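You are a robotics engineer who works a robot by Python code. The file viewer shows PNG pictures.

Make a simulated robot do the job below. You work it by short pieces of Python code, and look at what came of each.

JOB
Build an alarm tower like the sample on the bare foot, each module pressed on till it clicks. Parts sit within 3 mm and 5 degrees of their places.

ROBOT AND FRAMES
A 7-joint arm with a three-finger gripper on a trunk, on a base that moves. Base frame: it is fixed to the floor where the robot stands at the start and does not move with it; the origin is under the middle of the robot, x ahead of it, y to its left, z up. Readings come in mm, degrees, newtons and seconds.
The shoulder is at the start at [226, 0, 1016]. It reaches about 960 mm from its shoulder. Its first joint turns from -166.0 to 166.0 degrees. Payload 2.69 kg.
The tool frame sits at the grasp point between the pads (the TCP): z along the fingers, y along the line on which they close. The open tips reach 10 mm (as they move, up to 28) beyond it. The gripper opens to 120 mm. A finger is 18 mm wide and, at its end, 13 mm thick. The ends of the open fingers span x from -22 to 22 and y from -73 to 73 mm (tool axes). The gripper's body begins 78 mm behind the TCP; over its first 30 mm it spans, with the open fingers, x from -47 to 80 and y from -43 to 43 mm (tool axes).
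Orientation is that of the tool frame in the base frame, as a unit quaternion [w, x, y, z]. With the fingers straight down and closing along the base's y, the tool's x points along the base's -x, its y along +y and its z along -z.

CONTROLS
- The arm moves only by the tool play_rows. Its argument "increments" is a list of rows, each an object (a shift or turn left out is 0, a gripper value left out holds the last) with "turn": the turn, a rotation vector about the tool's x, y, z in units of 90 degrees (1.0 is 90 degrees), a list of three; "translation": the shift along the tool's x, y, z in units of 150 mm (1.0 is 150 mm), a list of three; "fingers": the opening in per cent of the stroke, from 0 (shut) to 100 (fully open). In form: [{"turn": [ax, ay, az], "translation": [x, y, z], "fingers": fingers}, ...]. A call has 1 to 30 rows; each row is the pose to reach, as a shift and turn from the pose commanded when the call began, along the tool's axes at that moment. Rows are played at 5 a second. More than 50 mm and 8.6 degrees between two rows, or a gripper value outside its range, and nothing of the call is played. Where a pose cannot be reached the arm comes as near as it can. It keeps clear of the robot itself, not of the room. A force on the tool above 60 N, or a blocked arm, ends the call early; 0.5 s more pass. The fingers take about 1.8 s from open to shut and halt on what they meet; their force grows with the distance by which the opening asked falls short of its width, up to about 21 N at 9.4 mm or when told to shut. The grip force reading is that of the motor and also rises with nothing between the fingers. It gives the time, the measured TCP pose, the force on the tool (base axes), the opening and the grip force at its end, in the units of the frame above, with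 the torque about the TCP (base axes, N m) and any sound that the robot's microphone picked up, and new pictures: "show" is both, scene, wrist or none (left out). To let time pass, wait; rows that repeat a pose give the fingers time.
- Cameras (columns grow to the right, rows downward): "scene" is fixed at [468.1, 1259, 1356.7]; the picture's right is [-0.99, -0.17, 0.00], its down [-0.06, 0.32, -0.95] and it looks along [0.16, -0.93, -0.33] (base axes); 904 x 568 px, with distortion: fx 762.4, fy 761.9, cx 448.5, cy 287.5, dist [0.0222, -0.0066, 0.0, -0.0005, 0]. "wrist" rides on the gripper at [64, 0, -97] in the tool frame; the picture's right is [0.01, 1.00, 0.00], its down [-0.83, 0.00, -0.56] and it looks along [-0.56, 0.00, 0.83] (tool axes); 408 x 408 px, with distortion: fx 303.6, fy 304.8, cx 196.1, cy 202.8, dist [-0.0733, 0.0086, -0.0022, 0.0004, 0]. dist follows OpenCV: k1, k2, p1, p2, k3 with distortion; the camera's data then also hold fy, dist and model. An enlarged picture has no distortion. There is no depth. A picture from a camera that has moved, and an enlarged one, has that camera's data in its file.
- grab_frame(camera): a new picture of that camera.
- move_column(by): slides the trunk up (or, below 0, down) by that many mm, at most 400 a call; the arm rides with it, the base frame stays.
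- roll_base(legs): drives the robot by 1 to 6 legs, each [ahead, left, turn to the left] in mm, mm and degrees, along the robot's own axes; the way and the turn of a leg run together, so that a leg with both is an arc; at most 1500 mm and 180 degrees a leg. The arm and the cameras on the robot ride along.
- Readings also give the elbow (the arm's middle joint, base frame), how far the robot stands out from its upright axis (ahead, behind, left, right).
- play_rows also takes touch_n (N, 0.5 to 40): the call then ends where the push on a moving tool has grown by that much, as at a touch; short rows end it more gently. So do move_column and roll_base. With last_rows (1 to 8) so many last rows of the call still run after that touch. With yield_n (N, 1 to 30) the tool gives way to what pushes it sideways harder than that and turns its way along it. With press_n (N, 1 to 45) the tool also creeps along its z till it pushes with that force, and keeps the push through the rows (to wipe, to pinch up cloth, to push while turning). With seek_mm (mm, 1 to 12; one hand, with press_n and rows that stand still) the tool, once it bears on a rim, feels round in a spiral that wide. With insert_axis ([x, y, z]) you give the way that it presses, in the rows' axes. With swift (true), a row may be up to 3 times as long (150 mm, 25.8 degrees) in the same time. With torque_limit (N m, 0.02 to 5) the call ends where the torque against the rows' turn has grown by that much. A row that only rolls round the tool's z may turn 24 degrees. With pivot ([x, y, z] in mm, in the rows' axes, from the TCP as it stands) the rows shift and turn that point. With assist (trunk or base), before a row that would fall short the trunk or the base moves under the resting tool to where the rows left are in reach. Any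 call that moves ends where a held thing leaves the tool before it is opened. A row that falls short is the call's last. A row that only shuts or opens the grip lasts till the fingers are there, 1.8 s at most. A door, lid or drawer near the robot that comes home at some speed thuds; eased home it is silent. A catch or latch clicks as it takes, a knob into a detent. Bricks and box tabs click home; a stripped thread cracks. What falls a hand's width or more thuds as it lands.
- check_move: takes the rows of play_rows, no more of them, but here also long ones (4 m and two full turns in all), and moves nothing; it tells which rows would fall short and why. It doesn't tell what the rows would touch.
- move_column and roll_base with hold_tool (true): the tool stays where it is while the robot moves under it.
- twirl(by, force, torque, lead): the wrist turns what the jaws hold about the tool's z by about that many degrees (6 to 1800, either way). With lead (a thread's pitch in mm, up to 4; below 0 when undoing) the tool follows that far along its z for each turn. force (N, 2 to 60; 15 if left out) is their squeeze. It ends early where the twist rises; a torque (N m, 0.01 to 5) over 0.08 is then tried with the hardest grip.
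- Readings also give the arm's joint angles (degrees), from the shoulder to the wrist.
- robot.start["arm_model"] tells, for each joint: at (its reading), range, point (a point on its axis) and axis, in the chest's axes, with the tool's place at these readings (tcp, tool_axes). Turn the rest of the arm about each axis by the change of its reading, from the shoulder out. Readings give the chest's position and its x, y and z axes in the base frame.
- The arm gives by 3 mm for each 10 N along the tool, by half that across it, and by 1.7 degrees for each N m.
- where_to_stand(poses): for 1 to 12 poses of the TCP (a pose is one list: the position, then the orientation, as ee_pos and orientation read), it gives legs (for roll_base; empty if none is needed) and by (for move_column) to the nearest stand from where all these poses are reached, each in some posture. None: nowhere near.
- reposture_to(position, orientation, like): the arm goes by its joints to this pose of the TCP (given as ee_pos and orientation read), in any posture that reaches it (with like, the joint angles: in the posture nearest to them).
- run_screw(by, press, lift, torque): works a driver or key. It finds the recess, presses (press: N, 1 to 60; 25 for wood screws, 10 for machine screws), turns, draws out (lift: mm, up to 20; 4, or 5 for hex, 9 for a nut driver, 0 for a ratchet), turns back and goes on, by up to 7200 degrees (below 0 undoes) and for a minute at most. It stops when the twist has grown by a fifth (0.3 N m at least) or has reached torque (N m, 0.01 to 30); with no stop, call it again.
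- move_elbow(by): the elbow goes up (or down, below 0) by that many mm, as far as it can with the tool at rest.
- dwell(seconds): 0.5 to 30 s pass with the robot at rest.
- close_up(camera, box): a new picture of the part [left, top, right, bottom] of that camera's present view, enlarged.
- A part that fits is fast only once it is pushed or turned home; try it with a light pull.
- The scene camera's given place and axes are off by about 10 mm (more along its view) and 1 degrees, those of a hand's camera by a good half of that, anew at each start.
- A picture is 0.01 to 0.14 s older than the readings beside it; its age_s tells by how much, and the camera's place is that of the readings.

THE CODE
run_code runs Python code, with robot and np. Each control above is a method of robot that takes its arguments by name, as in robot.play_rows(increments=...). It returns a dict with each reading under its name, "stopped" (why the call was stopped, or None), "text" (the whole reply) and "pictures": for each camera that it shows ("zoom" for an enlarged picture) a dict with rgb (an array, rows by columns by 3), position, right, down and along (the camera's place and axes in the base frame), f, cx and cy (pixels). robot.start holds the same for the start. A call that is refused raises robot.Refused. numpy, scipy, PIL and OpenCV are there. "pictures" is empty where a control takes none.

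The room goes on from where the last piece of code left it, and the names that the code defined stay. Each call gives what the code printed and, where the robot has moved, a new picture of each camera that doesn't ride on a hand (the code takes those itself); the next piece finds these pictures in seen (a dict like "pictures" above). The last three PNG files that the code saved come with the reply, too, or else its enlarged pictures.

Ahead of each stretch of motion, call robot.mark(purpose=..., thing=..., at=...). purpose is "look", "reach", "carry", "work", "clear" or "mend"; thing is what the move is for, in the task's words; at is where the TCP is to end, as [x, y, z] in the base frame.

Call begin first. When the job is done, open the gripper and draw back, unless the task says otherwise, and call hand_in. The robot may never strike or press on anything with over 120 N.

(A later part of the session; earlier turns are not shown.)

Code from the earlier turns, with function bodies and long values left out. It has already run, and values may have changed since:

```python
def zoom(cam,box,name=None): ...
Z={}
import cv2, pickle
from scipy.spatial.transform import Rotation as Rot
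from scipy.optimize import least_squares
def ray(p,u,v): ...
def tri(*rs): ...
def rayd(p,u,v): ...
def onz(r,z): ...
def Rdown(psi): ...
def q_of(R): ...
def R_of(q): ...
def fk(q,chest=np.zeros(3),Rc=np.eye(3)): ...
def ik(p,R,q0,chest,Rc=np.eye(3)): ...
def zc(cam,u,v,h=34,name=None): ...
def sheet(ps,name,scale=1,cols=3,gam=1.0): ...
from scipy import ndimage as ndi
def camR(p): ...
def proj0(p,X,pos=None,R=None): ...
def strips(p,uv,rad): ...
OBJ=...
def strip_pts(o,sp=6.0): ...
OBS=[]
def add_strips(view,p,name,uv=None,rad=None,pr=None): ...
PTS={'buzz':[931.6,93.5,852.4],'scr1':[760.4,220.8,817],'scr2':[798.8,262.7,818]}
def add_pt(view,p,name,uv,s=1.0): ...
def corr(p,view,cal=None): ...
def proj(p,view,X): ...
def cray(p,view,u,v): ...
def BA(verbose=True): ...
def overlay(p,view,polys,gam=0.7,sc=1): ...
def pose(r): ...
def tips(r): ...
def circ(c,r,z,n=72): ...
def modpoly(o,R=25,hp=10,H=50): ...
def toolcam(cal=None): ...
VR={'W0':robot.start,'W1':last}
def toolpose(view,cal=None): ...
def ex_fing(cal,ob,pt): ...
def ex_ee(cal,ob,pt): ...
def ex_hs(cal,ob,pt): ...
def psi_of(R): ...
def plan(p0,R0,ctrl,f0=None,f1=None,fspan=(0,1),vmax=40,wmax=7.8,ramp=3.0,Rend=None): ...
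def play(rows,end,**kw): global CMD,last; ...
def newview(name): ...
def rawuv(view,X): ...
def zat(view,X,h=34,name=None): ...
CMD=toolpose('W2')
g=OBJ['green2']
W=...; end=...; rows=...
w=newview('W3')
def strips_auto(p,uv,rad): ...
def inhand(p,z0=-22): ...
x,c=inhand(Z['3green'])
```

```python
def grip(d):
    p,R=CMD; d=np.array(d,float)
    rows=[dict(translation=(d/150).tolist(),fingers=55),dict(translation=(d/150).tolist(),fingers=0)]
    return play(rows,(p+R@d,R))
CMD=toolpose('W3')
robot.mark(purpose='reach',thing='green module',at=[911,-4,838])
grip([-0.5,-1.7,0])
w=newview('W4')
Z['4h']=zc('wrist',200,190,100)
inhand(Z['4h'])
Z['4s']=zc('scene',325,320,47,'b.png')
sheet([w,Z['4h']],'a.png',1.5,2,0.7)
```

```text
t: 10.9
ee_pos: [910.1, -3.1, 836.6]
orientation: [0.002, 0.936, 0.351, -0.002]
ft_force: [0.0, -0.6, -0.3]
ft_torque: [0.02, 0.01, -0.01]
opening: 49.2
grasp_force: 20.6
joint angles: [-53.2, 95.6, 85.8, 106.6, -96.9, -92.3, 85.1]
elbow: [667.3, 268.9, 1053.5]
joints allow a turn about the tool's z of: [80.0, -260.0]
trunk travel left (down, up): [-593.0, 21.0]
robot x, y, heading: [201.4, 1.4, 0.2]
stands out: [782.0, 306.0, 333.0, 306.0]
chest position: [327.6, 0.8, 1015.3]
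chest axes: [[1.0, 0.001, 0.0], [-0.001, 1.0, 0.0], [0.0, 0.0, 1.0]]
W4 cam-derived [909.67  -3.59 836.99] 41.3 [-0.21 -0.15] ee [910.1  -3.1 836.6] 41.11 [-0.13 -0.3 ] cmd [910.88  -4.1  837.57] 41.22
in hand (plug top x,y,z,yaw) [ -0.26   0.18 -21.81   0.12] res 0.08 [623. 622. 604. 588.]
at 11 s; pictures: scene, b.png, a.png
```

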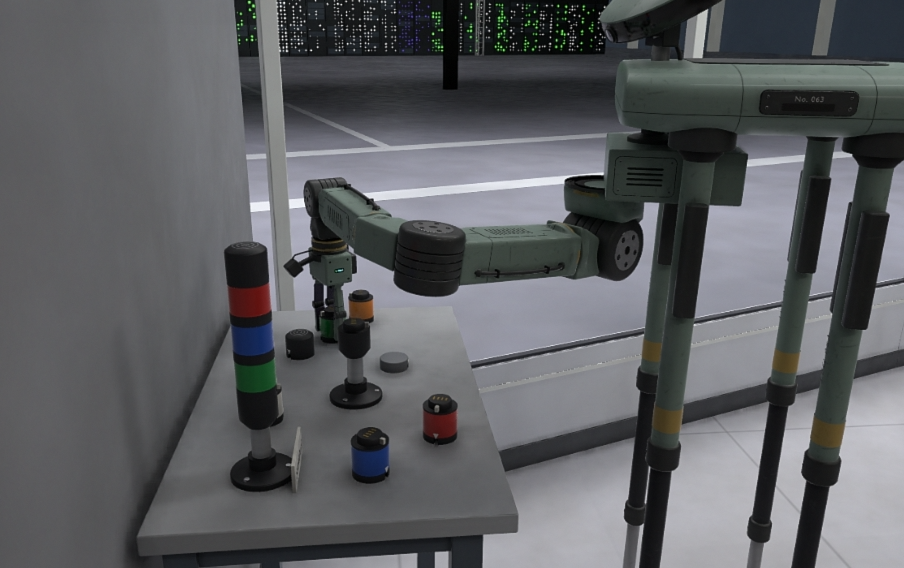

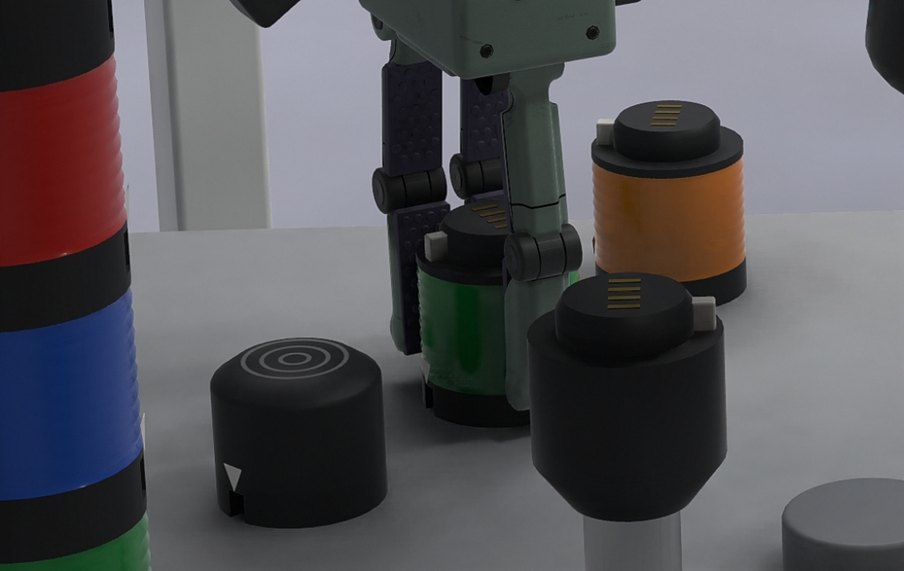

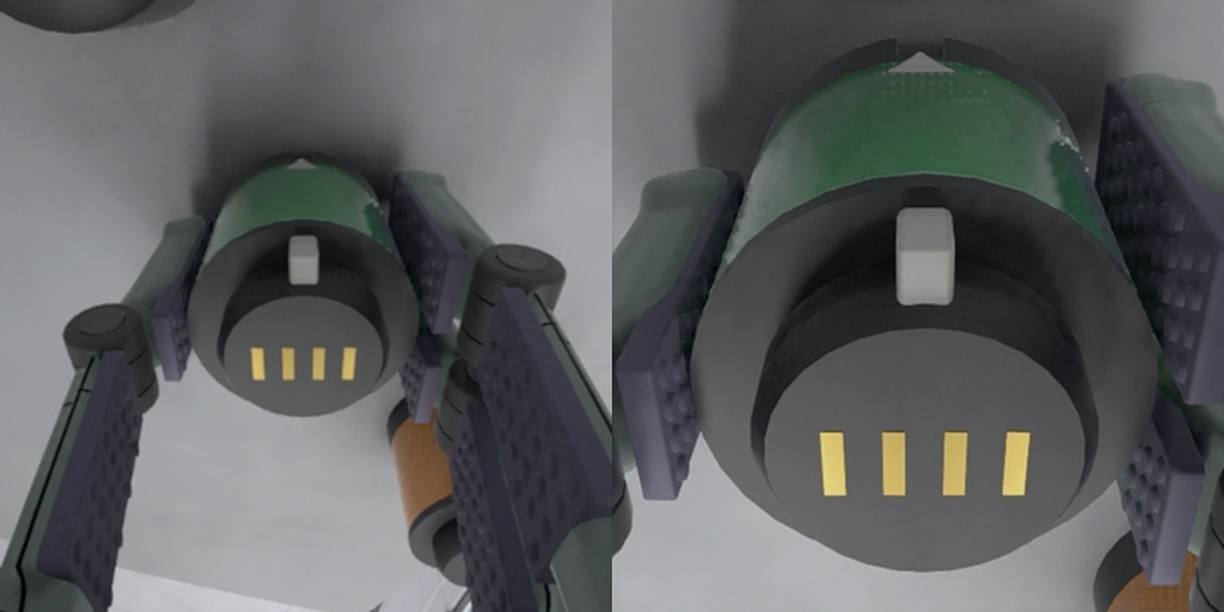

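```python
f=OBJ['foot']; p0=CMD[0]
rows,W,end=plan(*CMD,[[p0[0],p0[1],910,41.2],[p0[0]-5,p0[1]+10,990,62],[f[0]+25,f[1]-50,1015,172],[f[0],f[1],1003,f[3]],[f[0],f[1],975,f[3]]])
print(W.round(0)); print(robot.check_move(increments=rows)['text'])
robot.mark(purpose='carry',thing='green module',at=[796.5,223,958])
play(rows,end)
w=newview('W5')
Z['5h']=zc('wrist',200,190,100);Z['5k']=zc('wrist',200,105,60)
inhand(Z['5h'])
Z['5s']=zat('S',[f[0],f[1],950],47,'b.png')
sheet([w,overlay(Z['5k'],'W5',modpoly(f,H=30),1)],'a.png',1.5,2,0.7)
```

```text
[[ 911.   -4.  844.   41.]
 [ 911.   -4.  864.   42.]
 [ 910.   -2.  896.   44.]
 [ 907.    3.  928.   50.]
 [ 903.   11.  948.   58.]
 [ 899.   19.  962.   65.]
 [ 894.   28.  972.   73.]
 [ 890.   38.  979.   80.]
 [ 884.   49.  985.   88.]
 [ 879.   59.  990.   96.]
 [ 873.   70.  994.  103.]
 [ 868.   81.  997.  111.]
 [ 862.   93. 1000.  118.]
 [ 856.  104. 1002.  126.]
 [ 850.  116. 1004.  134.]
 [ 844.  128. 1006.  141.]
 [ 838.  140. 1007.  149.]
 [ 832.  152. 1008.  156.]
 [ 826.  165. 1008.  164.]
 [ 819.  178. 1008.  171.]
 [ 813.  191. 1006.  179.]
 [ 806.  205. 1003.  187.]
 [ 800.  216.  995.  193.]
 [ 797.  223.  981.  196.]
 [ 796.  223.  975.  196.]]
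every row is in reach
t: 16.4
ee_pos: [795.0, 223.6, 972.8]
orientation: [-0.004, -0.142, 0.99, -0.003]
ft_force: [0.0, 0.6, -0.1]
ft_torque: [0.01, -0.02, 0.0]
opening: 49.2
grasp_force: 20.5
joint angles: [-90.0, 108.6, 73.2, 109.4, -113.8, -98.8, -40.4]
elbow: [459.3, 337.3, 1141.6]
joints allow a turn about the tool's z of: [210.0, -20.0]
trunk travel left (down, up): [-593.0, 21.0]
robot x, y, heading: [201.4, 1.4, 0.2]
stands out: [645.0, 306.0, 411.0, 306.0]
chest position: [327.7, 0.1, 1016.5]
chest axes: [[1.0, 0.001, -0.0001], [-0.001, 1.0, -0.0001], [0.0001, 0.0001, 1.0]]
W5 cam-derived [796.58 224.86 973.27] 196.45 [-0.24 -0.57] ee [795.  223.6 972.8] 196.32 [-0.4  -0.41] cmd [796.45 223.08 975.  ] 196.24
in hand (plug top x,y,z,yaw) [ -0.29   0.22 -21.79   0.09] res 0.19 [616. 616. 614. 612.]
at 16 s; pictures: scene, b.png, a.png
```

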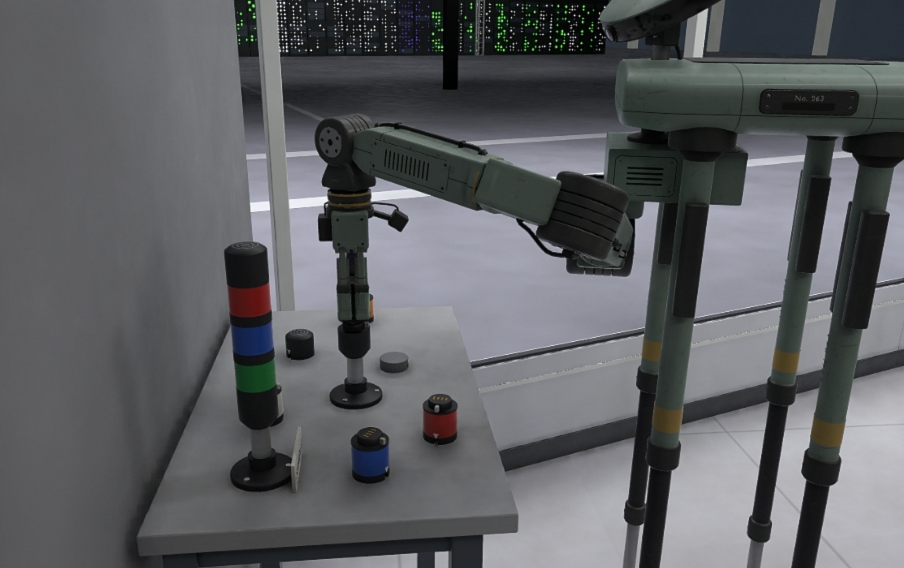

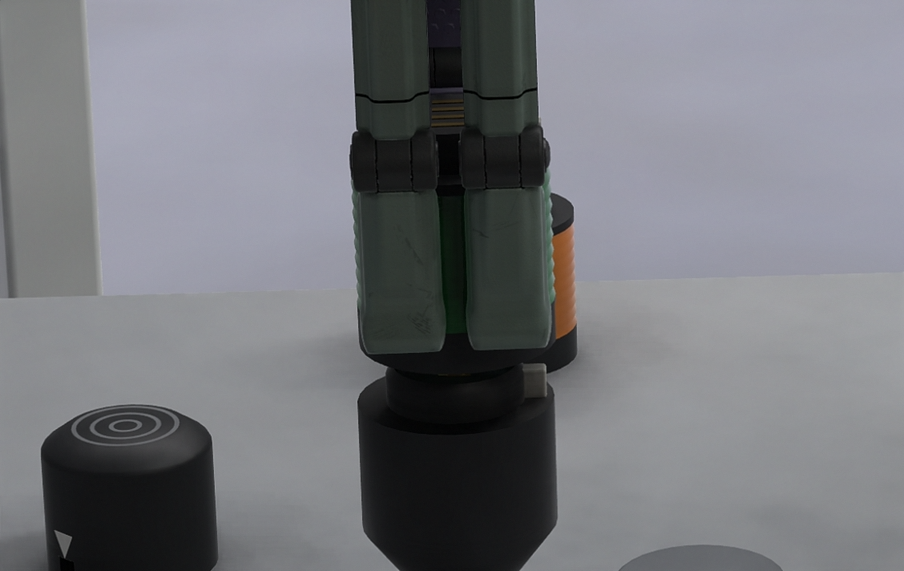

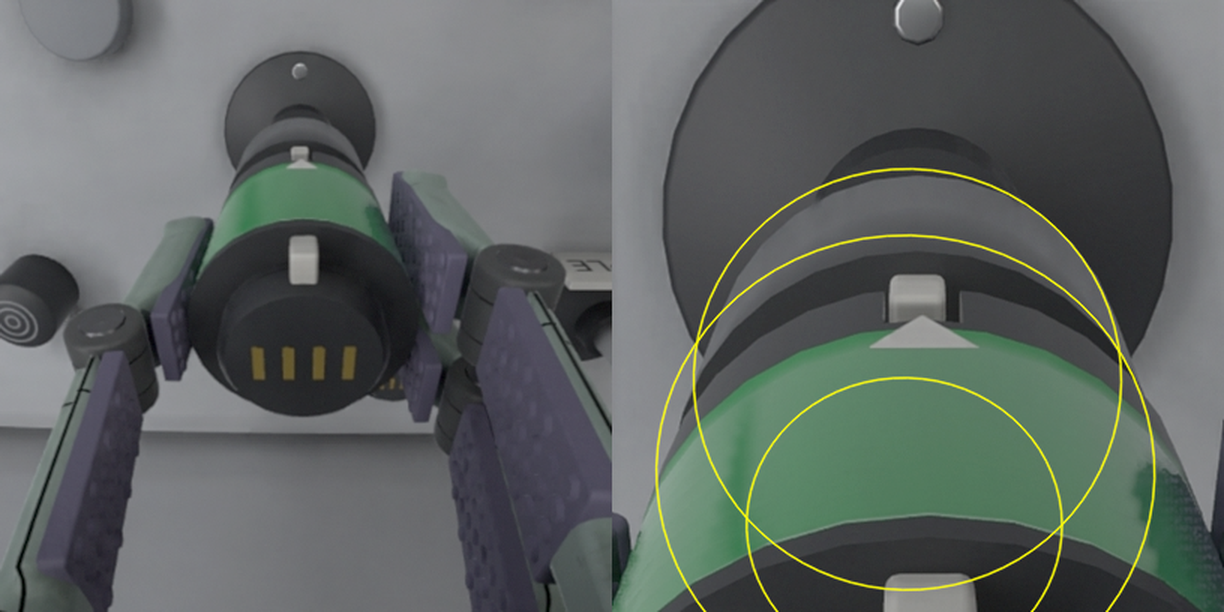

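```python
def tray(p,u,v,z):
    pc,Rc=toolcam(); d=Rc@np.array([(u-p['cx'])/p['f'],(v-p['cy'])/p['f'],1]); return pc+d*(z-pc[2])/d[2]
def sh(u,v): return ((u-612+.5)/1.5-.5,(v+.5)/1.5-.5)
print('foot rim',tray(Z['5k'],*sh(917,252),53.7),'key',tray(Z['5k'],*sh(917.5,277),53.7))
print('notch L/R',tray(Z['5k'],*sh(884,292),38.2),tray(Z['5k'],*sh(960,292),38.2))
def edges(p,c,z,R=25,half=9):
    # silhouette edges of an upright cylinder at height z: offsets (mm, along picture right) from the model
    pos,Rc=corr(p,'S'); v=np.array([c[0]-pos[0],c[1]-pos[1],0]);v/=np.linalg.norm(v); t=np.array([v[1],-v[0],0]);out=[]
    im=p['rgb'].astype(float)
    for s in(-1,1):
        ds=np.linspace(-2.5,2.5,101); prof=0
        for dz in(-1,-.5,0,.5,1):
            uv=proj(p,'S',np.array([c[0],c[1],z+dz])+np.outer(s*R+ds,t))
            prof=prof+np.stack([ndi.map_coordinates(im[...,k],[uv[:,1],uv[:,0]],order=1) for k in range(3)],1)
        gr=np.linalg.norm(ndi.gaussian_filter1d(prof,4,axis=0,order=1),axis=1); out.append(ds[gr.argmax()])
    return np.array(out),t
for z in (900,908,915,938,941,950,960,970): print(z,*edges(Z['5s'],f,z))
Z['5b']=zat('W5',PTS['buzz'],40)
print('buzzer notch')
def on_cyl(r,c,R):
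    o,d=r; a=d[:2]@d[:2];b=(o[:2]-c[:2])@d[:2];cc=((o[:2]-c[:2])**2).sum()-R*R
    X=o+d*(-b-np.sqrt(b*b-a*cc))/a; return X,np.degrees(np.arctan2(X[1]-c[1],X[0]-c[0]))
sheet([cv2.resize(Z['3s']['rgb'][330:540,195:405],None,fx=4,fy=4,interpolation=cv2.INTER_CUBIC)],'a.png',gam=.55)
```

```text
foot rim [23.84  0.01 53.7 ] key [21.59  0.06 53.7 ]
notch L/R [24.47 -2.84 38.2 ] [24.44  3.48 38.2 ]
900 [0.25 0.05] [-0.95 -0.3   0.  ]
908 [0.25 0.05] [-0.95 -0.3   0.  ]
915 [0.25 0.05] [-0.95 -0.3   0.  ]
938 [ 1.2 -0.2] [-0.95 -0.3   0.  ]
941 [ 1.2 -0.1] [-0.95 -0.3   0.  ]
950 [1.25 0.9 ] [-0.95 -0.3   0.  ]
960 [1.3  0.65] [-0.95 -0.3   0.  ]
970 [1.  0.7] [-0.95 -0.3   0.  ]
buzzer notch
at 16 s; pictures: a.png
```

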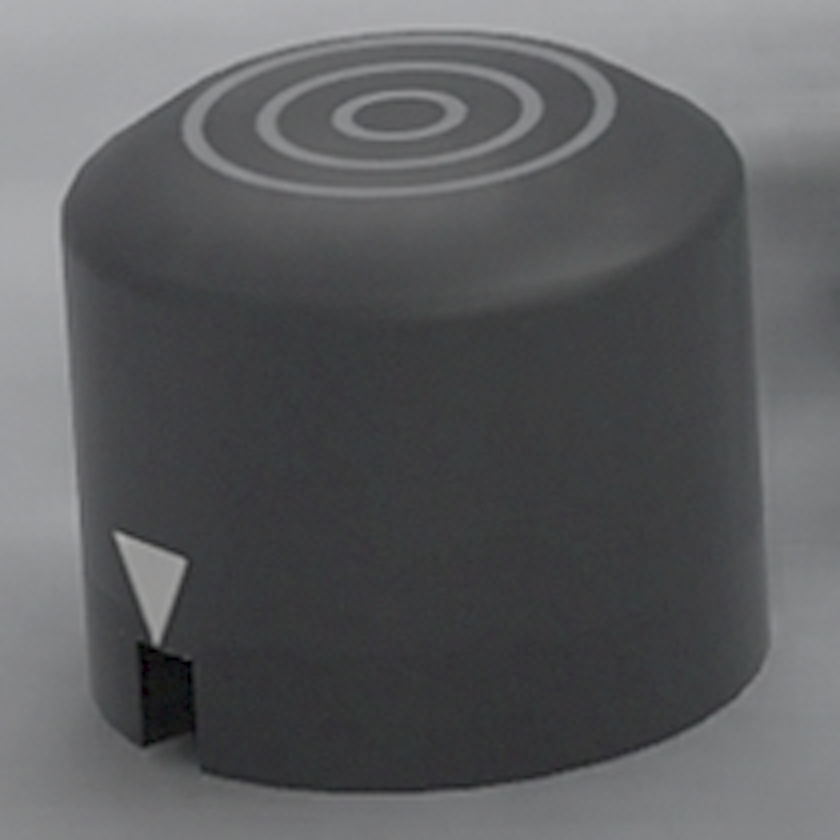

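```python
def avgpose(view):
    p,R=toolpose(view);p0,R0=pose(VR[view]); return (p+p0)/2,Rot.from_matrix([R,R0]).mean().as_matrix()
def rows_to(p0,R0,pts,R1=None,fingers=None):
    R1=R0 if R1 is None else R1
    rows=[dict(translation=(R0.T@(np.array(p)-p0)/150).tolist(),turn=(np.degrees(Rot.from_matrix(R0.T@R1).as_rotvec())/90).tolist()) for p in pts]
    if fingers is not None:
        for r_,f_ in zip(rows,fingers): r_['fingers']=f_
    return rows,(np.array(pts[-1],float),R1)
CMD=avgpose('W5'); p0,R0=CMD
Rg=avgpose('W4')[1]
R1=Rot.from_rotvec([0,0,np.radians(196.3-psi_of(Rg))]).as_matrix()@Rg
R1=Rot.from_matrix([R1,Rdown(196.3)]).mean().as_matrix(); print(np.degrees(R1[:2,2]))
pa=p0+R0@np.array([-0.6,-0.2,38.2])-R1@np.array([0,0,38.2]); print(pa)
rows,end=rows_to(p0,R0,[pa-[0,0,d] for d in(1.5,4,7,10,12,14,15.5,17,18.5)],R1)
robot.mark(purpose='carry',thing='green module',at=[796.5,223.5,958])
r=play(rows,end,touch_n=7)
w=newview('W6')
Z['6h']=zc('wrist',200,190,100);Z['6k']=zc('wrist',200,105,60)
inhand(Z['6h'])
Z['6s']=zat('S',[f[0],f[1],950],47);sheet([Z['6s']],'b.png',gam=.6)
sheet([w,Z['6k']],'a.png',1.5,2,0.7)
```

```text
[0.12 0.06]
[796.12 223.84 973.03]
t: 18.9
ee_pos: [796.8, 221.7, 958.4]
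orientation: [0.005, -0.141, 0.99, 0.0]
ft_force: [4.0, -1.7, -2.0]
ft_torque: [0.03, -0.08, 0.02]
opening: 49.2
grasp_force: 20.8
joint angles: [-90.4, 107.1, 74.2, 111.4, -111.5, -97.3, -41.2]
elbow: [458.7, 344.2, 1130.6]
joints allow a turn about the tool's z of: [210.0, -40.0]
trunk travel left (down, up): [-593.0, 20.0]
robot x, y, heading: [201.4, 1.4, 0.2]
stands out: [645.0, 306.0, 414.0, 306.0]
chest position: [328.0, -0.1, 1016.4]
chest axes: [[1.0, 0.001, -0.0004], [-0.001, 1.0, 0.0001], [0.0004, -0.0001, 1.0]]
heard: snap
stopped in row 9: the force on the tool changed by as much as was asked; the commanded pose now lies on the row's line, as far along as the tool got
W6 cam-derived [796.68 222.25 958.2 ] 196.45 [ 0.48 -0.04] ee [796.8 221.7 958.4] 196.21 [0.57 0.08] cmd [796.8 221.7 958.4] 196.21
in hand (plug top x,y,z,yaw) [ -0.48   0.14 -21.8    0.15] res 0.05 [620. 611. 605. 600.]
at 19 s; pictures: scene, b.png, a.png
```

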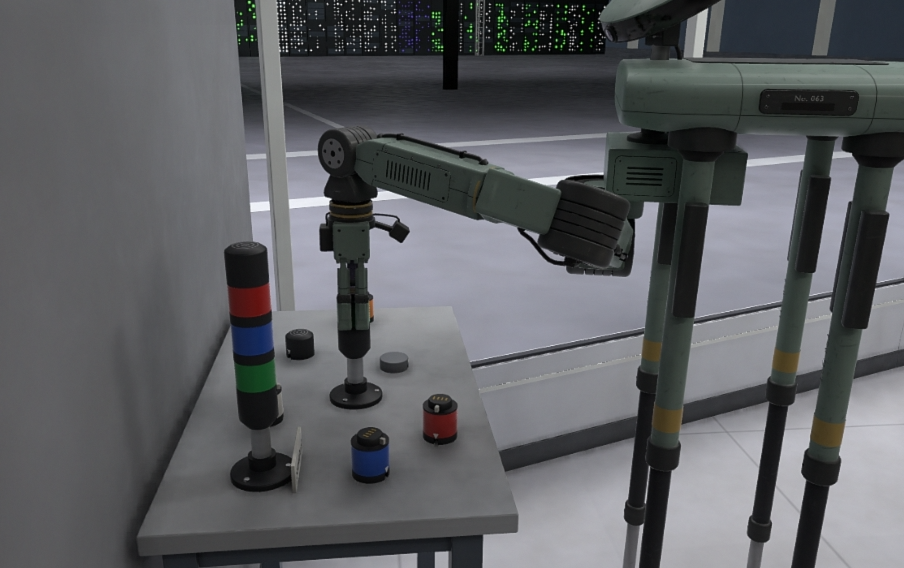

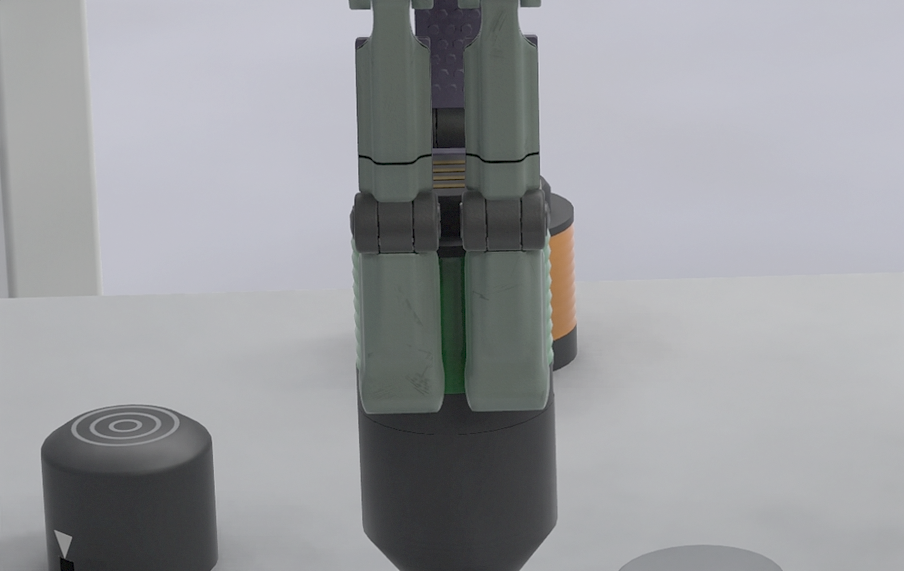

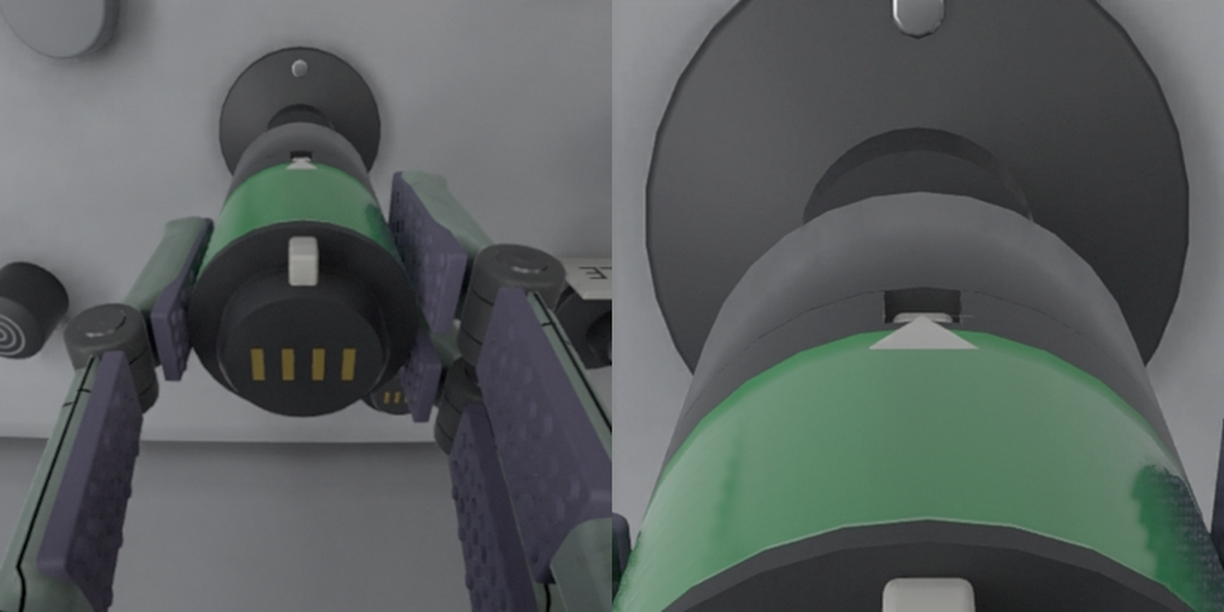

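```python
def pull(d):
    p0,R0=CMD
    rows,end=rows_to(p0,R0,[p0+[0,0,d]]*3)
    return play(rows,end)
CMD=avgpose('W6')
robot.mark(purpose='work',thing='green module',at=[796.7,222.5,959])
pull(1.0)
Z['7k']=zc('wrist',200,105,60);Z['7s']=zat('S',[f[0],f[1],950],47)
sheet([Z['7k'],Z['7s']['rgb'][140:548,250:658]],'a.png',1.5,2,0.6)
```

```text
t: 19.6
ee_pos: [796.8, 221.7, 958.4]
orientation: [0.004, -0.142, 0.99, 0.0]
ft_force: [4.8, -2.8, -2.3]
mean force: [3.93, -2.14, -1.96]
ft_torque: [0.03, -0.03, 0.02]
opening: 49.2
grasp_force: 20.5
joint angles: [-90.3, 107.1, 74.2, 111.4, -111.5, -97.3, -41.2]
elbow: [459.4, 342.2, 1135.0]
joints allow a turn about the tool's z of: [210.0, -40.0]
trunk travel left (down, up): [-593.0, 20.0]
robot x, y, heading: [201.4, 1.4, 0.2]
stands out: [645.0, 306.0, 414.0, 306.0]
chest position: [328.0, -0.1, 1016.5]
chest axes: [[1.0, 0.001, -0.0004], [-0.001, 1.0, 0.0001], [0.0004, -0.0001, 1.0]]
at 20 s; pictures: scene, a.png
```

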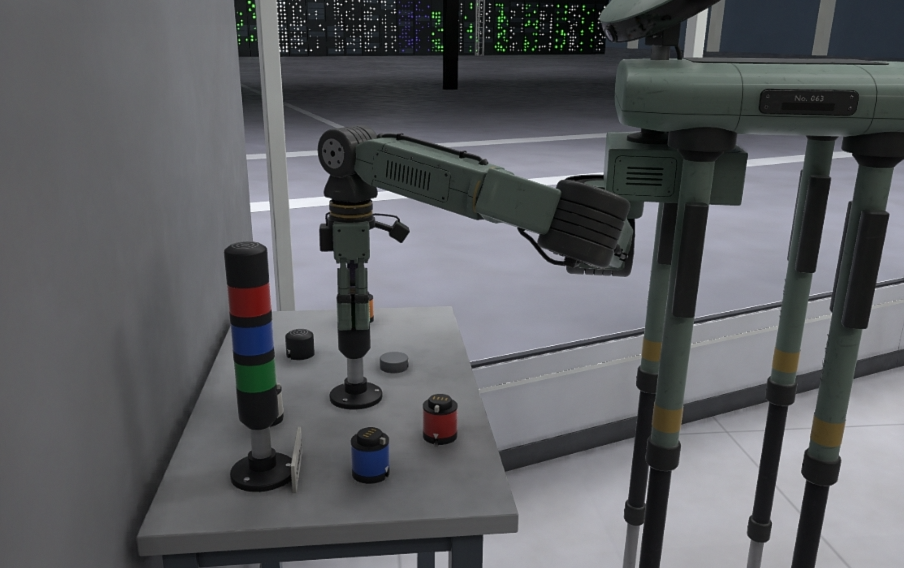

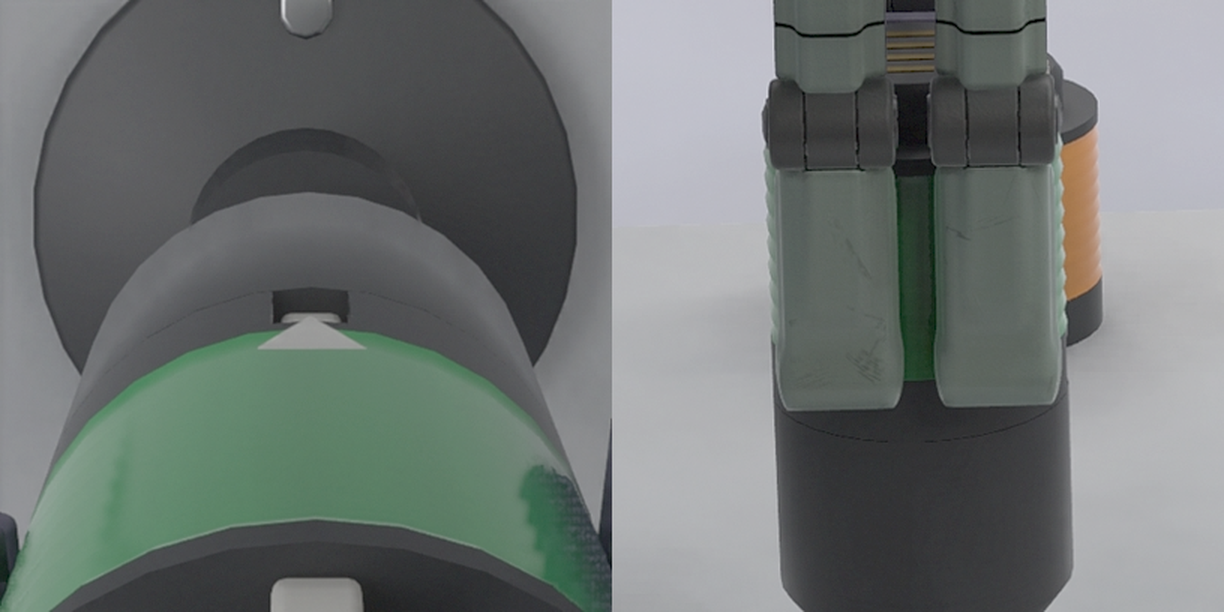

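```python
pull(1.5)
Z['7k']=zc('wrist',200,105,60);Z['7s']=zat('S',[f[0],f[1],950],47)
sheet([Z['7k'],Z['7s']['rgb'][140:548,250:658]],'a.png',1.5,2,0.6)
inhand(zc('wrist',200,190,100));
```

```text
t: 20.3
ee_pos: [796.8, 221.6, 958.4]
orientation: [0.004, -0.142, 0.99, 0.0]
ft_force: [3.7, -0.6, -6.5]
mean force: [3.8, 0.0, -6.23]
ft_torque: [0.05, -0.11, 0.02]
opening: 49.2
grasp_force: 20.6
joint angles: [-90.3, 107.1, 74.2, 111.4, -111.5, -97.3, -41.3]
elbow: [459.4, 342.2, 1135.0]
joints allow a turn about the tool's z of: [210.0, -40.0]
trunk travel left (down, up): [-593.0, 20.0]
robot x, y, heading: [201.4, 1.4, 0.2]
stands out: [645.0, 306.0, 414.0, 306.0]
chest position: [328.2, 0.1, 1016.4]
chest axes: [[1.0, 0.0011, -0.0007], [-0.0011, 1.0, -0.0001], [0.0007, 0.0001, 1.0]]
in hand (plug top x,y,z,yaw) [ -0.46   0.14 -21.8    0.2 ] res 0.11 [620. 614. 602. 600.]
at 20 s; pictures: scene, a.png
```

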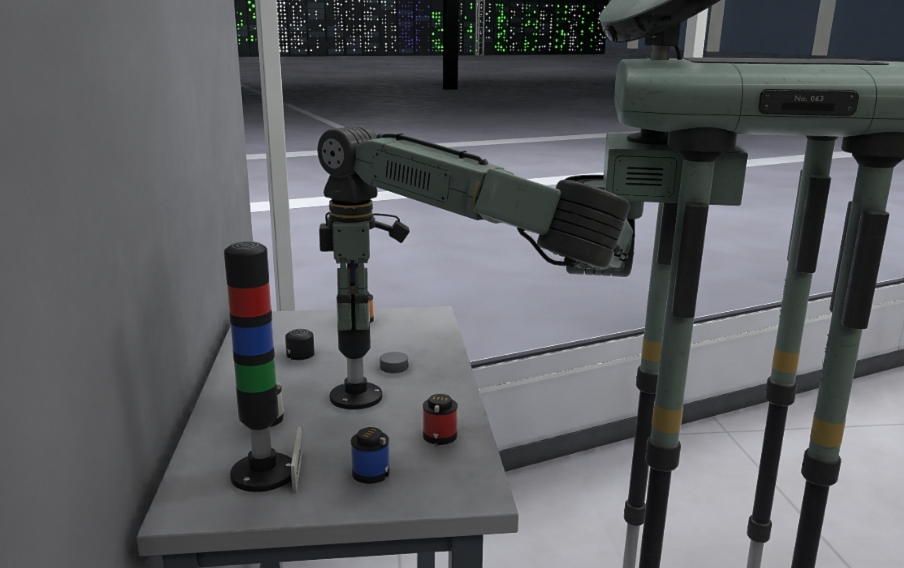

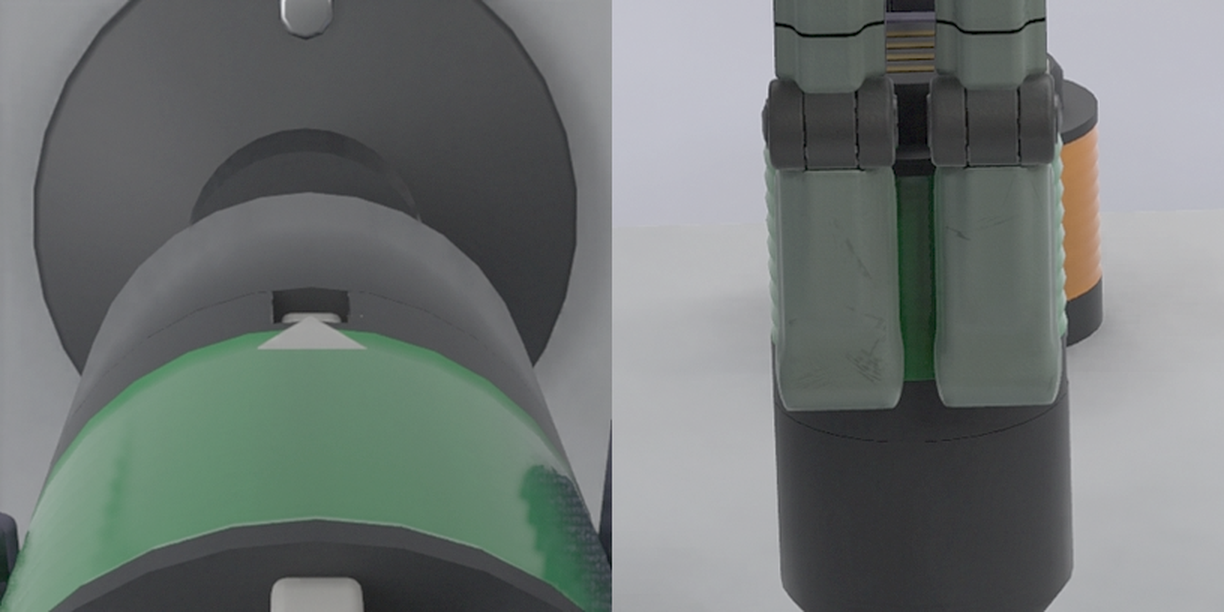

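```python
print('sample',onz(cray(Z['sample'],'S',419,22),1113))
b=OBJ['blue']; p0,R0=CMD
rows,W,end=plan(p0,R0,[[p0[0],p0[1],1010,196],[p0[0]-8,p0[1]+5,1045,194],[b[0]+15,b[1]-70,1035,172],[b[0],b[1],970,b[3]],[b[0],b[1],900,b[3]]],vmax=36)
print(W.round(0)); print(robot.check_move(increments=rows)['text'])
robot.mark(purpose='clear',thing='green module',at=[796.7,222.5,960])
robot.play_rows(increments=[dict(fingers=68)])
robot.mark(purpose='reach',thing='blue module',at=[714,430,838])
play(rows,end)
w=newview('W8')
Z['8b']=zat('W8',b,70);Z['8s']=zat('S',[f[0],f[1],950],47);sheet([Z['8s']],'b.png',gam=.6)
sheet([w,overlay(Z['8b'],'W8',modpoly(b),1)],'a.png',1.5,2,0.7)
```

```text
sample [ 851.26  460.69 1113.  ]
[[ 797.  222.  966.  196.]
 [ 796.  222.  983.  196.]
 [ 794.  225. 1011.  195.]
 [ 783.  244. 1033.  191.]
 [ 769.  273. 1038.  187.]
 [ 756.  302. 1036.  182.]
 [ 745.  331. 1030.  177.]
 [ 734.  359. 1019.  172.]
 [ 726.  386. 1003.  168.]
 [ 720.  408.  979.  164.]
 [ 716.  423.  950.  162.]
 [ 714.  429.  922.  161.]
 [ 714.  430.  906.  161.]
 [ 714.  430.  900.  161.]]
every row is in reach
t: 25.0
ee_pos: [713.3, 431.8, 899.4]
orientation: [-0.001, 0.168, 0.986, 0.0]
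ft_force: [0.1, 0.4, -0.1]
ft_torque: [0.02, -0.02, 0.01]
opening: 81.2
grasp_force: 0.0
joint angles: [-105.4, 98.5, 80.3, 96.9, -99.6, -98.6, 26.5]
elbow: [366.1, 351.5, 1075.9]
joints allow a turn about the tool's z of: [140.0, -190.0]
trunk travel left (down, up): [-593.0, 20.0]
robot x, y, heading: [201.4, 1.4, 0.2]
stands out: [563.0, 306.0, 495.0, 306.0]
chest position: [326.8, 0.5, 1016.9]
chest axes: [[1.0, 0.001, 0.0], [-0.001, 1.0, 0.0], [0.0, 0.0, 1.0]]
W8 cam-derived [712.66 430.07 899.38] 160.64 [-0.31 -0.  ] ee [713.3 431.8 899.4] 160.66 [-0.11  0.02] cmd [714.17 430.28 900.  ] 160.65
at 25 s; pictures: scene, b.png, a.png
```

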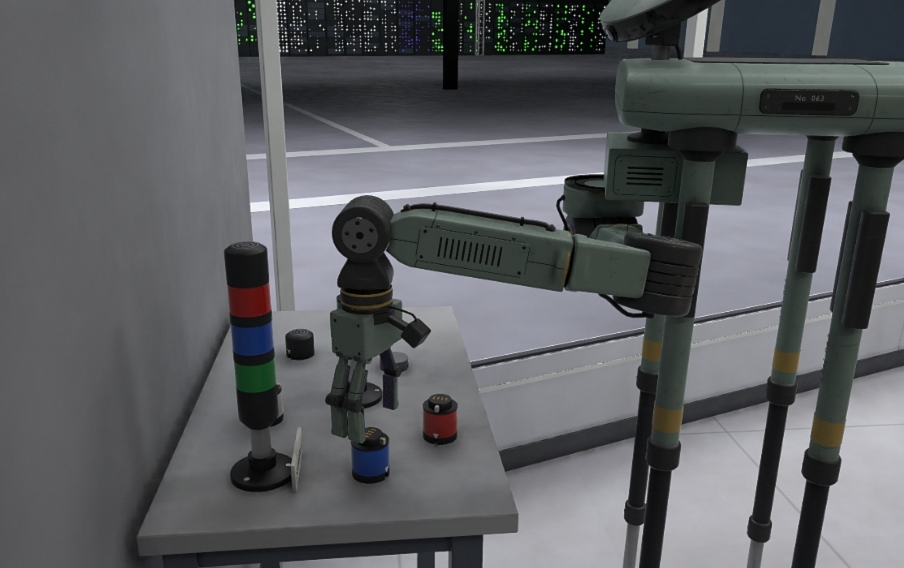

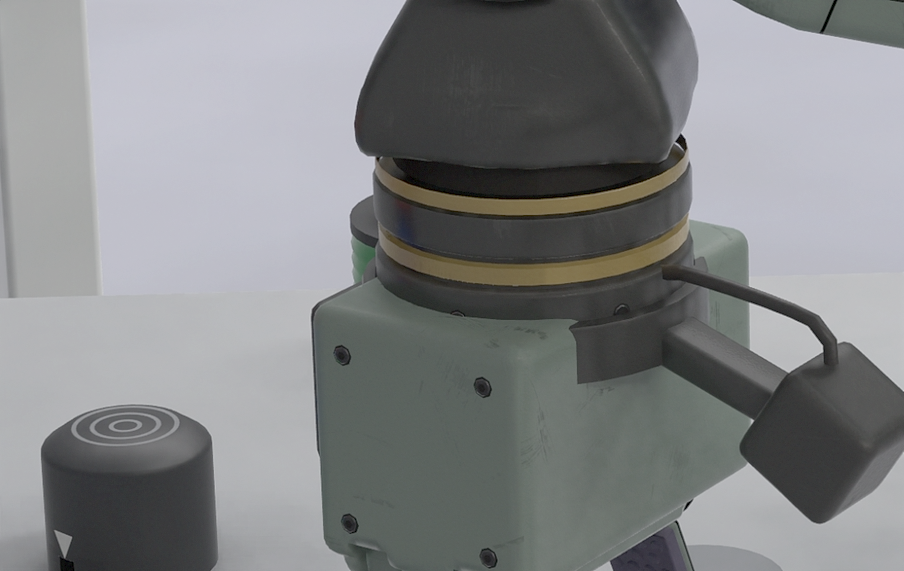

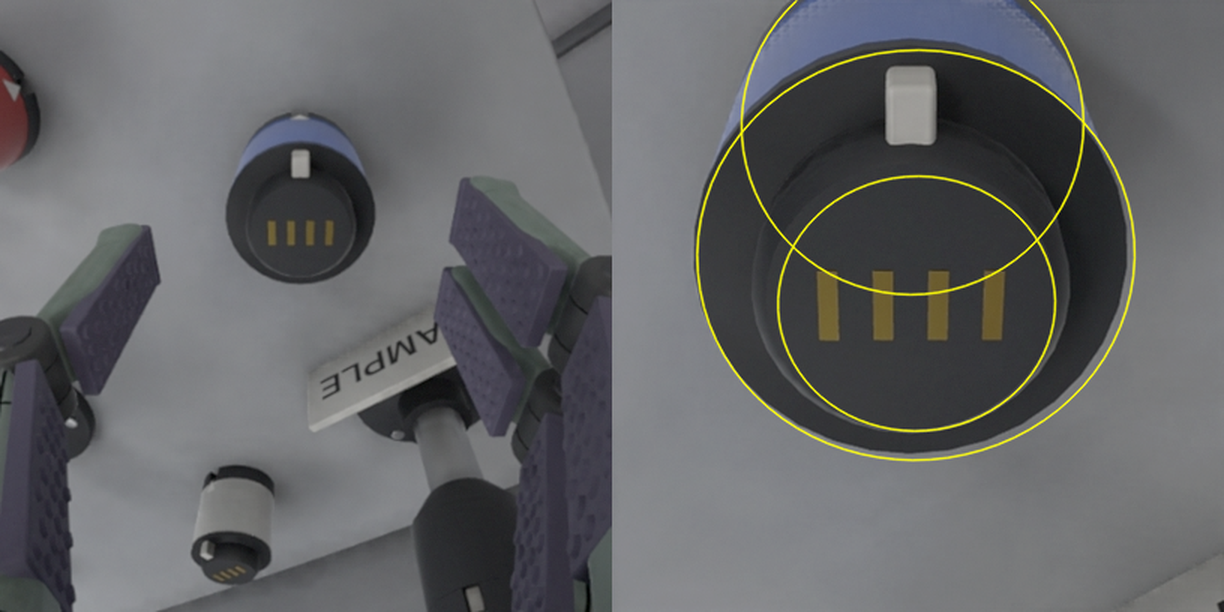

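```python
add_strips('W8',Z['8b'],'blue')
BA(False); b=OBJ['blue']
CMD=toolpose('W8'); print(CMD[0])
rows,W,end=plan(*CMD,[[b[0],b[1],870,b[3]],[b[0],b[1],838,b[3]]],vmax=18,ramp=2.5)
play(rows,end)
w=newview('W9')
Z['9h']=zc('wrist',200,190,100); x,c=inhand(Z['9h'])
assert np.abs(x[:2]).max()<3 and abs(x[2]+22)<3
CMD=avgpose('W9')
grip([x[0],x[1],0])
w=newview('W10')
Z['10h']=zc('wrist',200,190,100); xh,c=inhand(Z['10h'])
sheet([w,Z['10h']],'a.png',1.5,2,0.7)
```

```text
W8 blue [[253.5, 203.8], [217.0, 203.2], [180.0, 203.4], [143.6, 203.4]] [572. 591. 594. 605.]
cost 91.75736164882413 222 S [  0.66   4.46 -19.26   0.27  -0.14  -0.59] W [-1.08 -0.06  8.11  0.03 -0.54  0.26] [0.44 0.35 0.51 0.09 0.09 0.09] sp 5.987452852200339
W0 [ 0.23  0.53  0.26  0.07  0.01 -0.07]
W1 [-1.11 -0.15 -1.26  0.01  0.1   0.05]
W2 [-0.69  0.12 -0.61 -0.07 -0.01 -0.07]
W3 [ 1.7  -0.71  0.3  -0.1  -0.09 -0.04]
W8 [ 0.27  0.58  0.39 -0.01 -0.08  0.09]
foot [796.47 223.11 929.11 196.24] [0.38 0.38 0.6  0.15]
green [975.21 -10.74 859.31  37.34] [0.57 0.76 0.62 0.22]
red [642.39 317.57 859.3   87.16] [0.36 0.39 0.61 0.14]
blue [714.17 430.39 859.28 160.54] [0.49 0.41 0.61 0.13]
white [907.33 318.21 859.29 198.13] [0.69 0.47 0.62 0.29]
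orange [ 883.79 -106.22  859.22    9.21] [0.53 0.58 0.62 0.18]
green2 [910.99  -3.96 859.36  41.18] [0.43 0.48 0.61 0.16]
buzz [943.31  80.05 842.31] [0.46 0.51 0.65]
scr1 [764.47 214.13 810.64] [0.62 0.66 0.96]
scr2 [804.44 255.15 810.36] [0.67 0.63 0.93]
hs1 [  17.03   41.66 -127.05] [0.18 2.63 0.88]
hs2 [ 16.99  41.96 -90.97] [0.18 2.5  0.89]
[713.1  430.73 899.86]
t: 26.6
ee_pos: [714.9, 431.3, 838.1]
orientation: [0.003, 0.172, 0.985, 0.001]
ft_force: [0.7, -0.5, 1.1]
ft_torque: [0.0, 0.02, -0.01]
opening: 81.2
grasp_force: 0.1
joint angles: [-106.2, 94.8, 85.2, 99.2, -95.4, -93.6, 26.5]
elbow: [362.2, 356.1, 1042.9]
joints allow a turn about the tool's z of: [140.0, -200.0]
trunk travel left (down, up): [-593.0, 20.0]
robot x, y, heading: [201.4, 1.4, 0.2]
stands out: [563.0, 306.0, 495.0, 306.0]
chest position: [328.1, 1.3, 1011.0]
chest axes: [[1.0, 0.001, -0.0003], [-0.001, 1.0, 0.0], [0.0003, 0.0, 1.0]]
W9 cam-derived [715.67 431.66 837.71] 160.28 [0.25 0.15] ee [714.9 431.3 838.1] 160.19 [0.36 0.05] cmd [714.17 430.39 838.  ] 160.54
in hand (plug top x,y,z,yaw) [ -0.57  -0.47 -21.98  -0.47] res 0.33 [613. 597. 592. 589.]
t: 28.3
ee_pos: [712.2, 431.0, 837.5]
orientation: [0.003, 0.172, 0.985, 0.001]
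ft_force: [0.0, 0.1, 0.7]
ft_torque: [0.01, -0.03, 0.01]
opening: 49.1
grasp_force: 20.5
joint angles: [-106.2, 94.8, 85.1, 99.4, -95.4, -93.7, 26.3]
elbow: [362.2, 356.1, 1042.9]
joints allow a turn about the tool's z of: [140.0, -200.0]
trunk travel left (down, up): [-589.0, 24.0]
robot x, y, heading: [201.4, 1.4, 0.2]
stands out: [563.0, 306.0, 478.0, 306.0]
chest position: [328.8, -0.7, 1012.1]
chest axes: [[1.0, 0.001, 0.0], [-0.001, 1.0, 0.0], [0.0, 0.0, 1.0]]
W10 cam-derived [713.75 430.8  838.77] 160.16 [0.2  0.13] ee [712.2 431.  837.5] 160.19 [0.36 0.05] cmd [715.66 430.84 837.9 ] 160.23
in hand (plug top x,y,z,yaw) [ -0.22   0.33 -20.67  -0.61] res 0.43 [605. 597. 592. 589.]
at 28 s; pictures: scene, a.png
```

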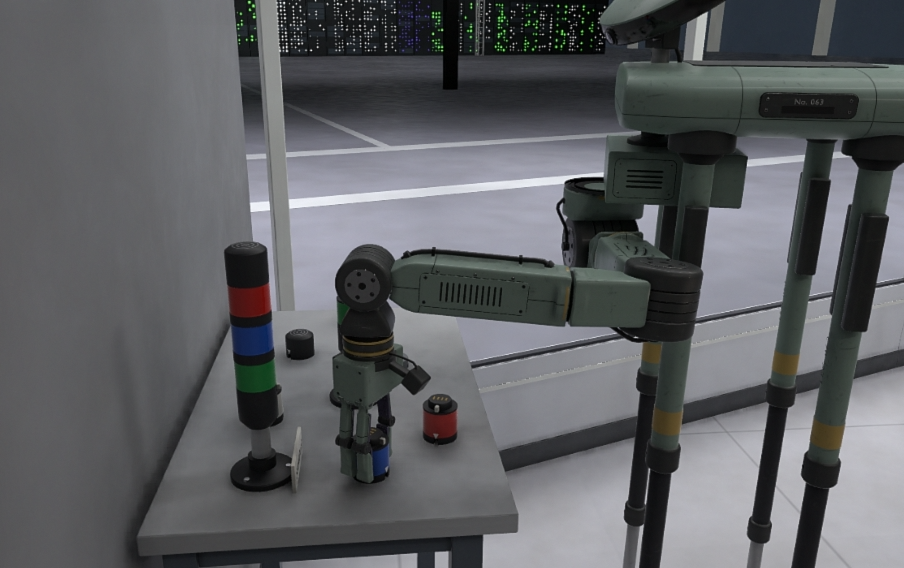

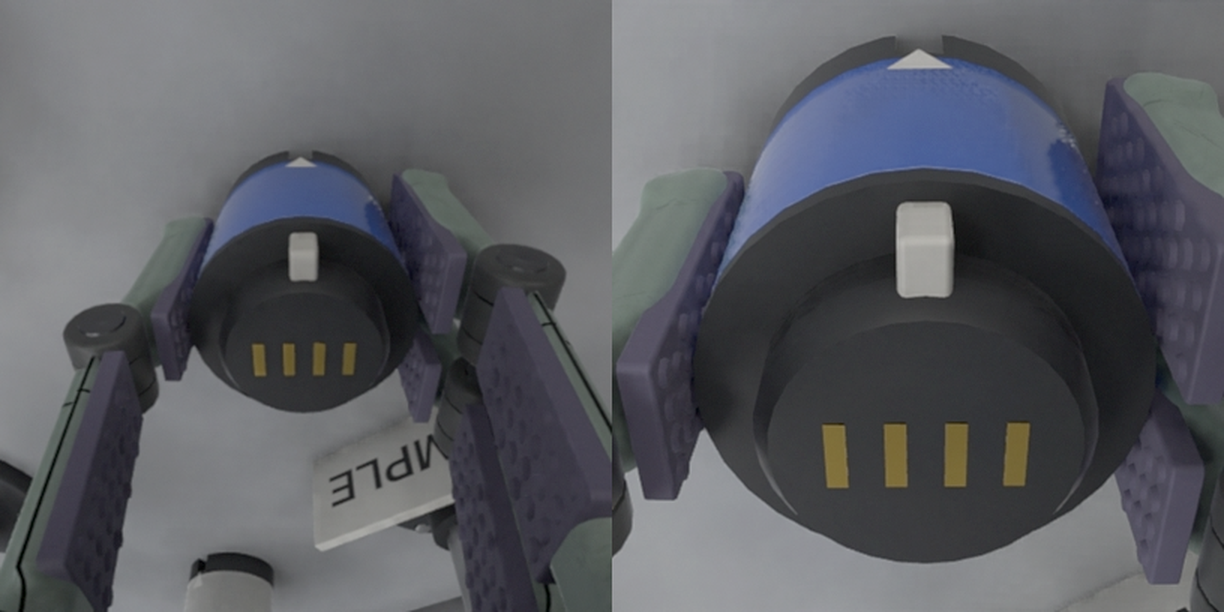

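```python
f=OBJ['foot']
CMD=(np.array([714.0,430.5,838.3]),avgpose('W10')[1]); p0=CMD[0]
rows,W,end=plan(*CMD,[[p0[0],p0[1],930,160.5],[p0[0]+3,p0[1]-25,1040,168],[f[0]-15,f[1]+45,1072,192],[f[0],f[1],1052,195.8],[f[0],f[1],1027,195.8]],vmax=34)
print(W.round(0)); ck=robot.check_move(increments=rows)['text'];print(ck); assert 'every row' in ck
robot.mark(purpose='carry',thing='blue module',at=[796.5,223,1009])
play(rows,end)
def look_stack(tag,zsh):
    w=newview('W'+tag)
    Z[tag+'h']=zc('wrist',200,190,100);Z[tag+'k']=zc('wrist',200,105,60)
    Z[tag+'s']=zat('S',[f[0],f[1],zsh+20],47);sheet([Z[tag+'s']],'b.png',gam=.7)
    sheet([w,Z[tag+'k']],'a.png',1.5,2,0.7)
look_stack('11',970); inhand(Z['11h'])
for z in (925,945,960,968,990,994,1000,1010,1020): print(z,edges(Z['11s'],f,z)[0])
```

```text
[[ 714.  430.  844.  160.]
 [ 714.  430.  861.  160.]
 [ 714.  429.  889.  161.]
 [ 715.  426.  922.  162.]
 [ 717.  419.  955.  163.]
 [ 720.  409.  987.  166.]
 [ 726.  392. 1015.  170.]
 [ 735.  369. 1036.  174.]
 [ 747.  342. 1050.  179.]
 [ 760.  314. 1058.  184.]
 [ 773.  284. 1062.  188.]
 [ 785.  254. 1059.  192.]
 [ 794.  230. 1047.  195.]
 [ 796.  224. 1033.  196.]
 [ 796.  223. 1027.  196.]]
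every row is in reach
t: 31.7
ee_pos: [799.0, 224.6, 1026.9]
orientation: [-0.002, -0.139, 0.99, 0.001]
ft_force: [-1.2, 1.4, -2.1]
ft_torque: [0.02, 0.01, -0.02]
opening: 49.1
grasp_force: 21.3
joint angles: [-87.9, 111.0, 67.8, 103.5, -116.5, -105.3, -39.2]
elbow: [472.1, 330.9, 1154.1]
joints allow a turn about the tool's z of: [210.0, -10.0]
trunk travel left (down, up): [-589.0, 24.0]
robot x, y, heading: [201.4, 1.4, 0.2]
stands out: [648.0, 306.0, 403.0, 306.0]
chest position: [328.9, -0.6, 1012.0]
chest axes: [[1.0, 0.001, -0.0001], [-0.001, 1.0, -0.0001], [0.0001, 0.0001, 1.0]]
W11 cam-derived [ 800.47  223.74 1025.86] 196.0 [-0.21 -0.05] ee [ 799.   224.6 1026.9] 195.98 [-0.24  0.08] cmd [ 796.47  223.11 1027.  ] 195.8
in hand (plug top x,y,z,yaw) [ -0.32   0.34 -20.59  -0.56] res 0.27 [613. 611. 608. 604.]
925 [0.25 1.95]
945 [0.4 0. ]
960 [ 0.5  -0.15]
968 [0.2  0.15]
990 [-1.8  -2.15]
994 [-1.85 -2.15]
1000 [-1.6  -2.25]
1010 [-1.65 -2.2 ]
1020 [-1.75 -2.3 ]
at 32 s; pictures: scene, b.png, a.png
```

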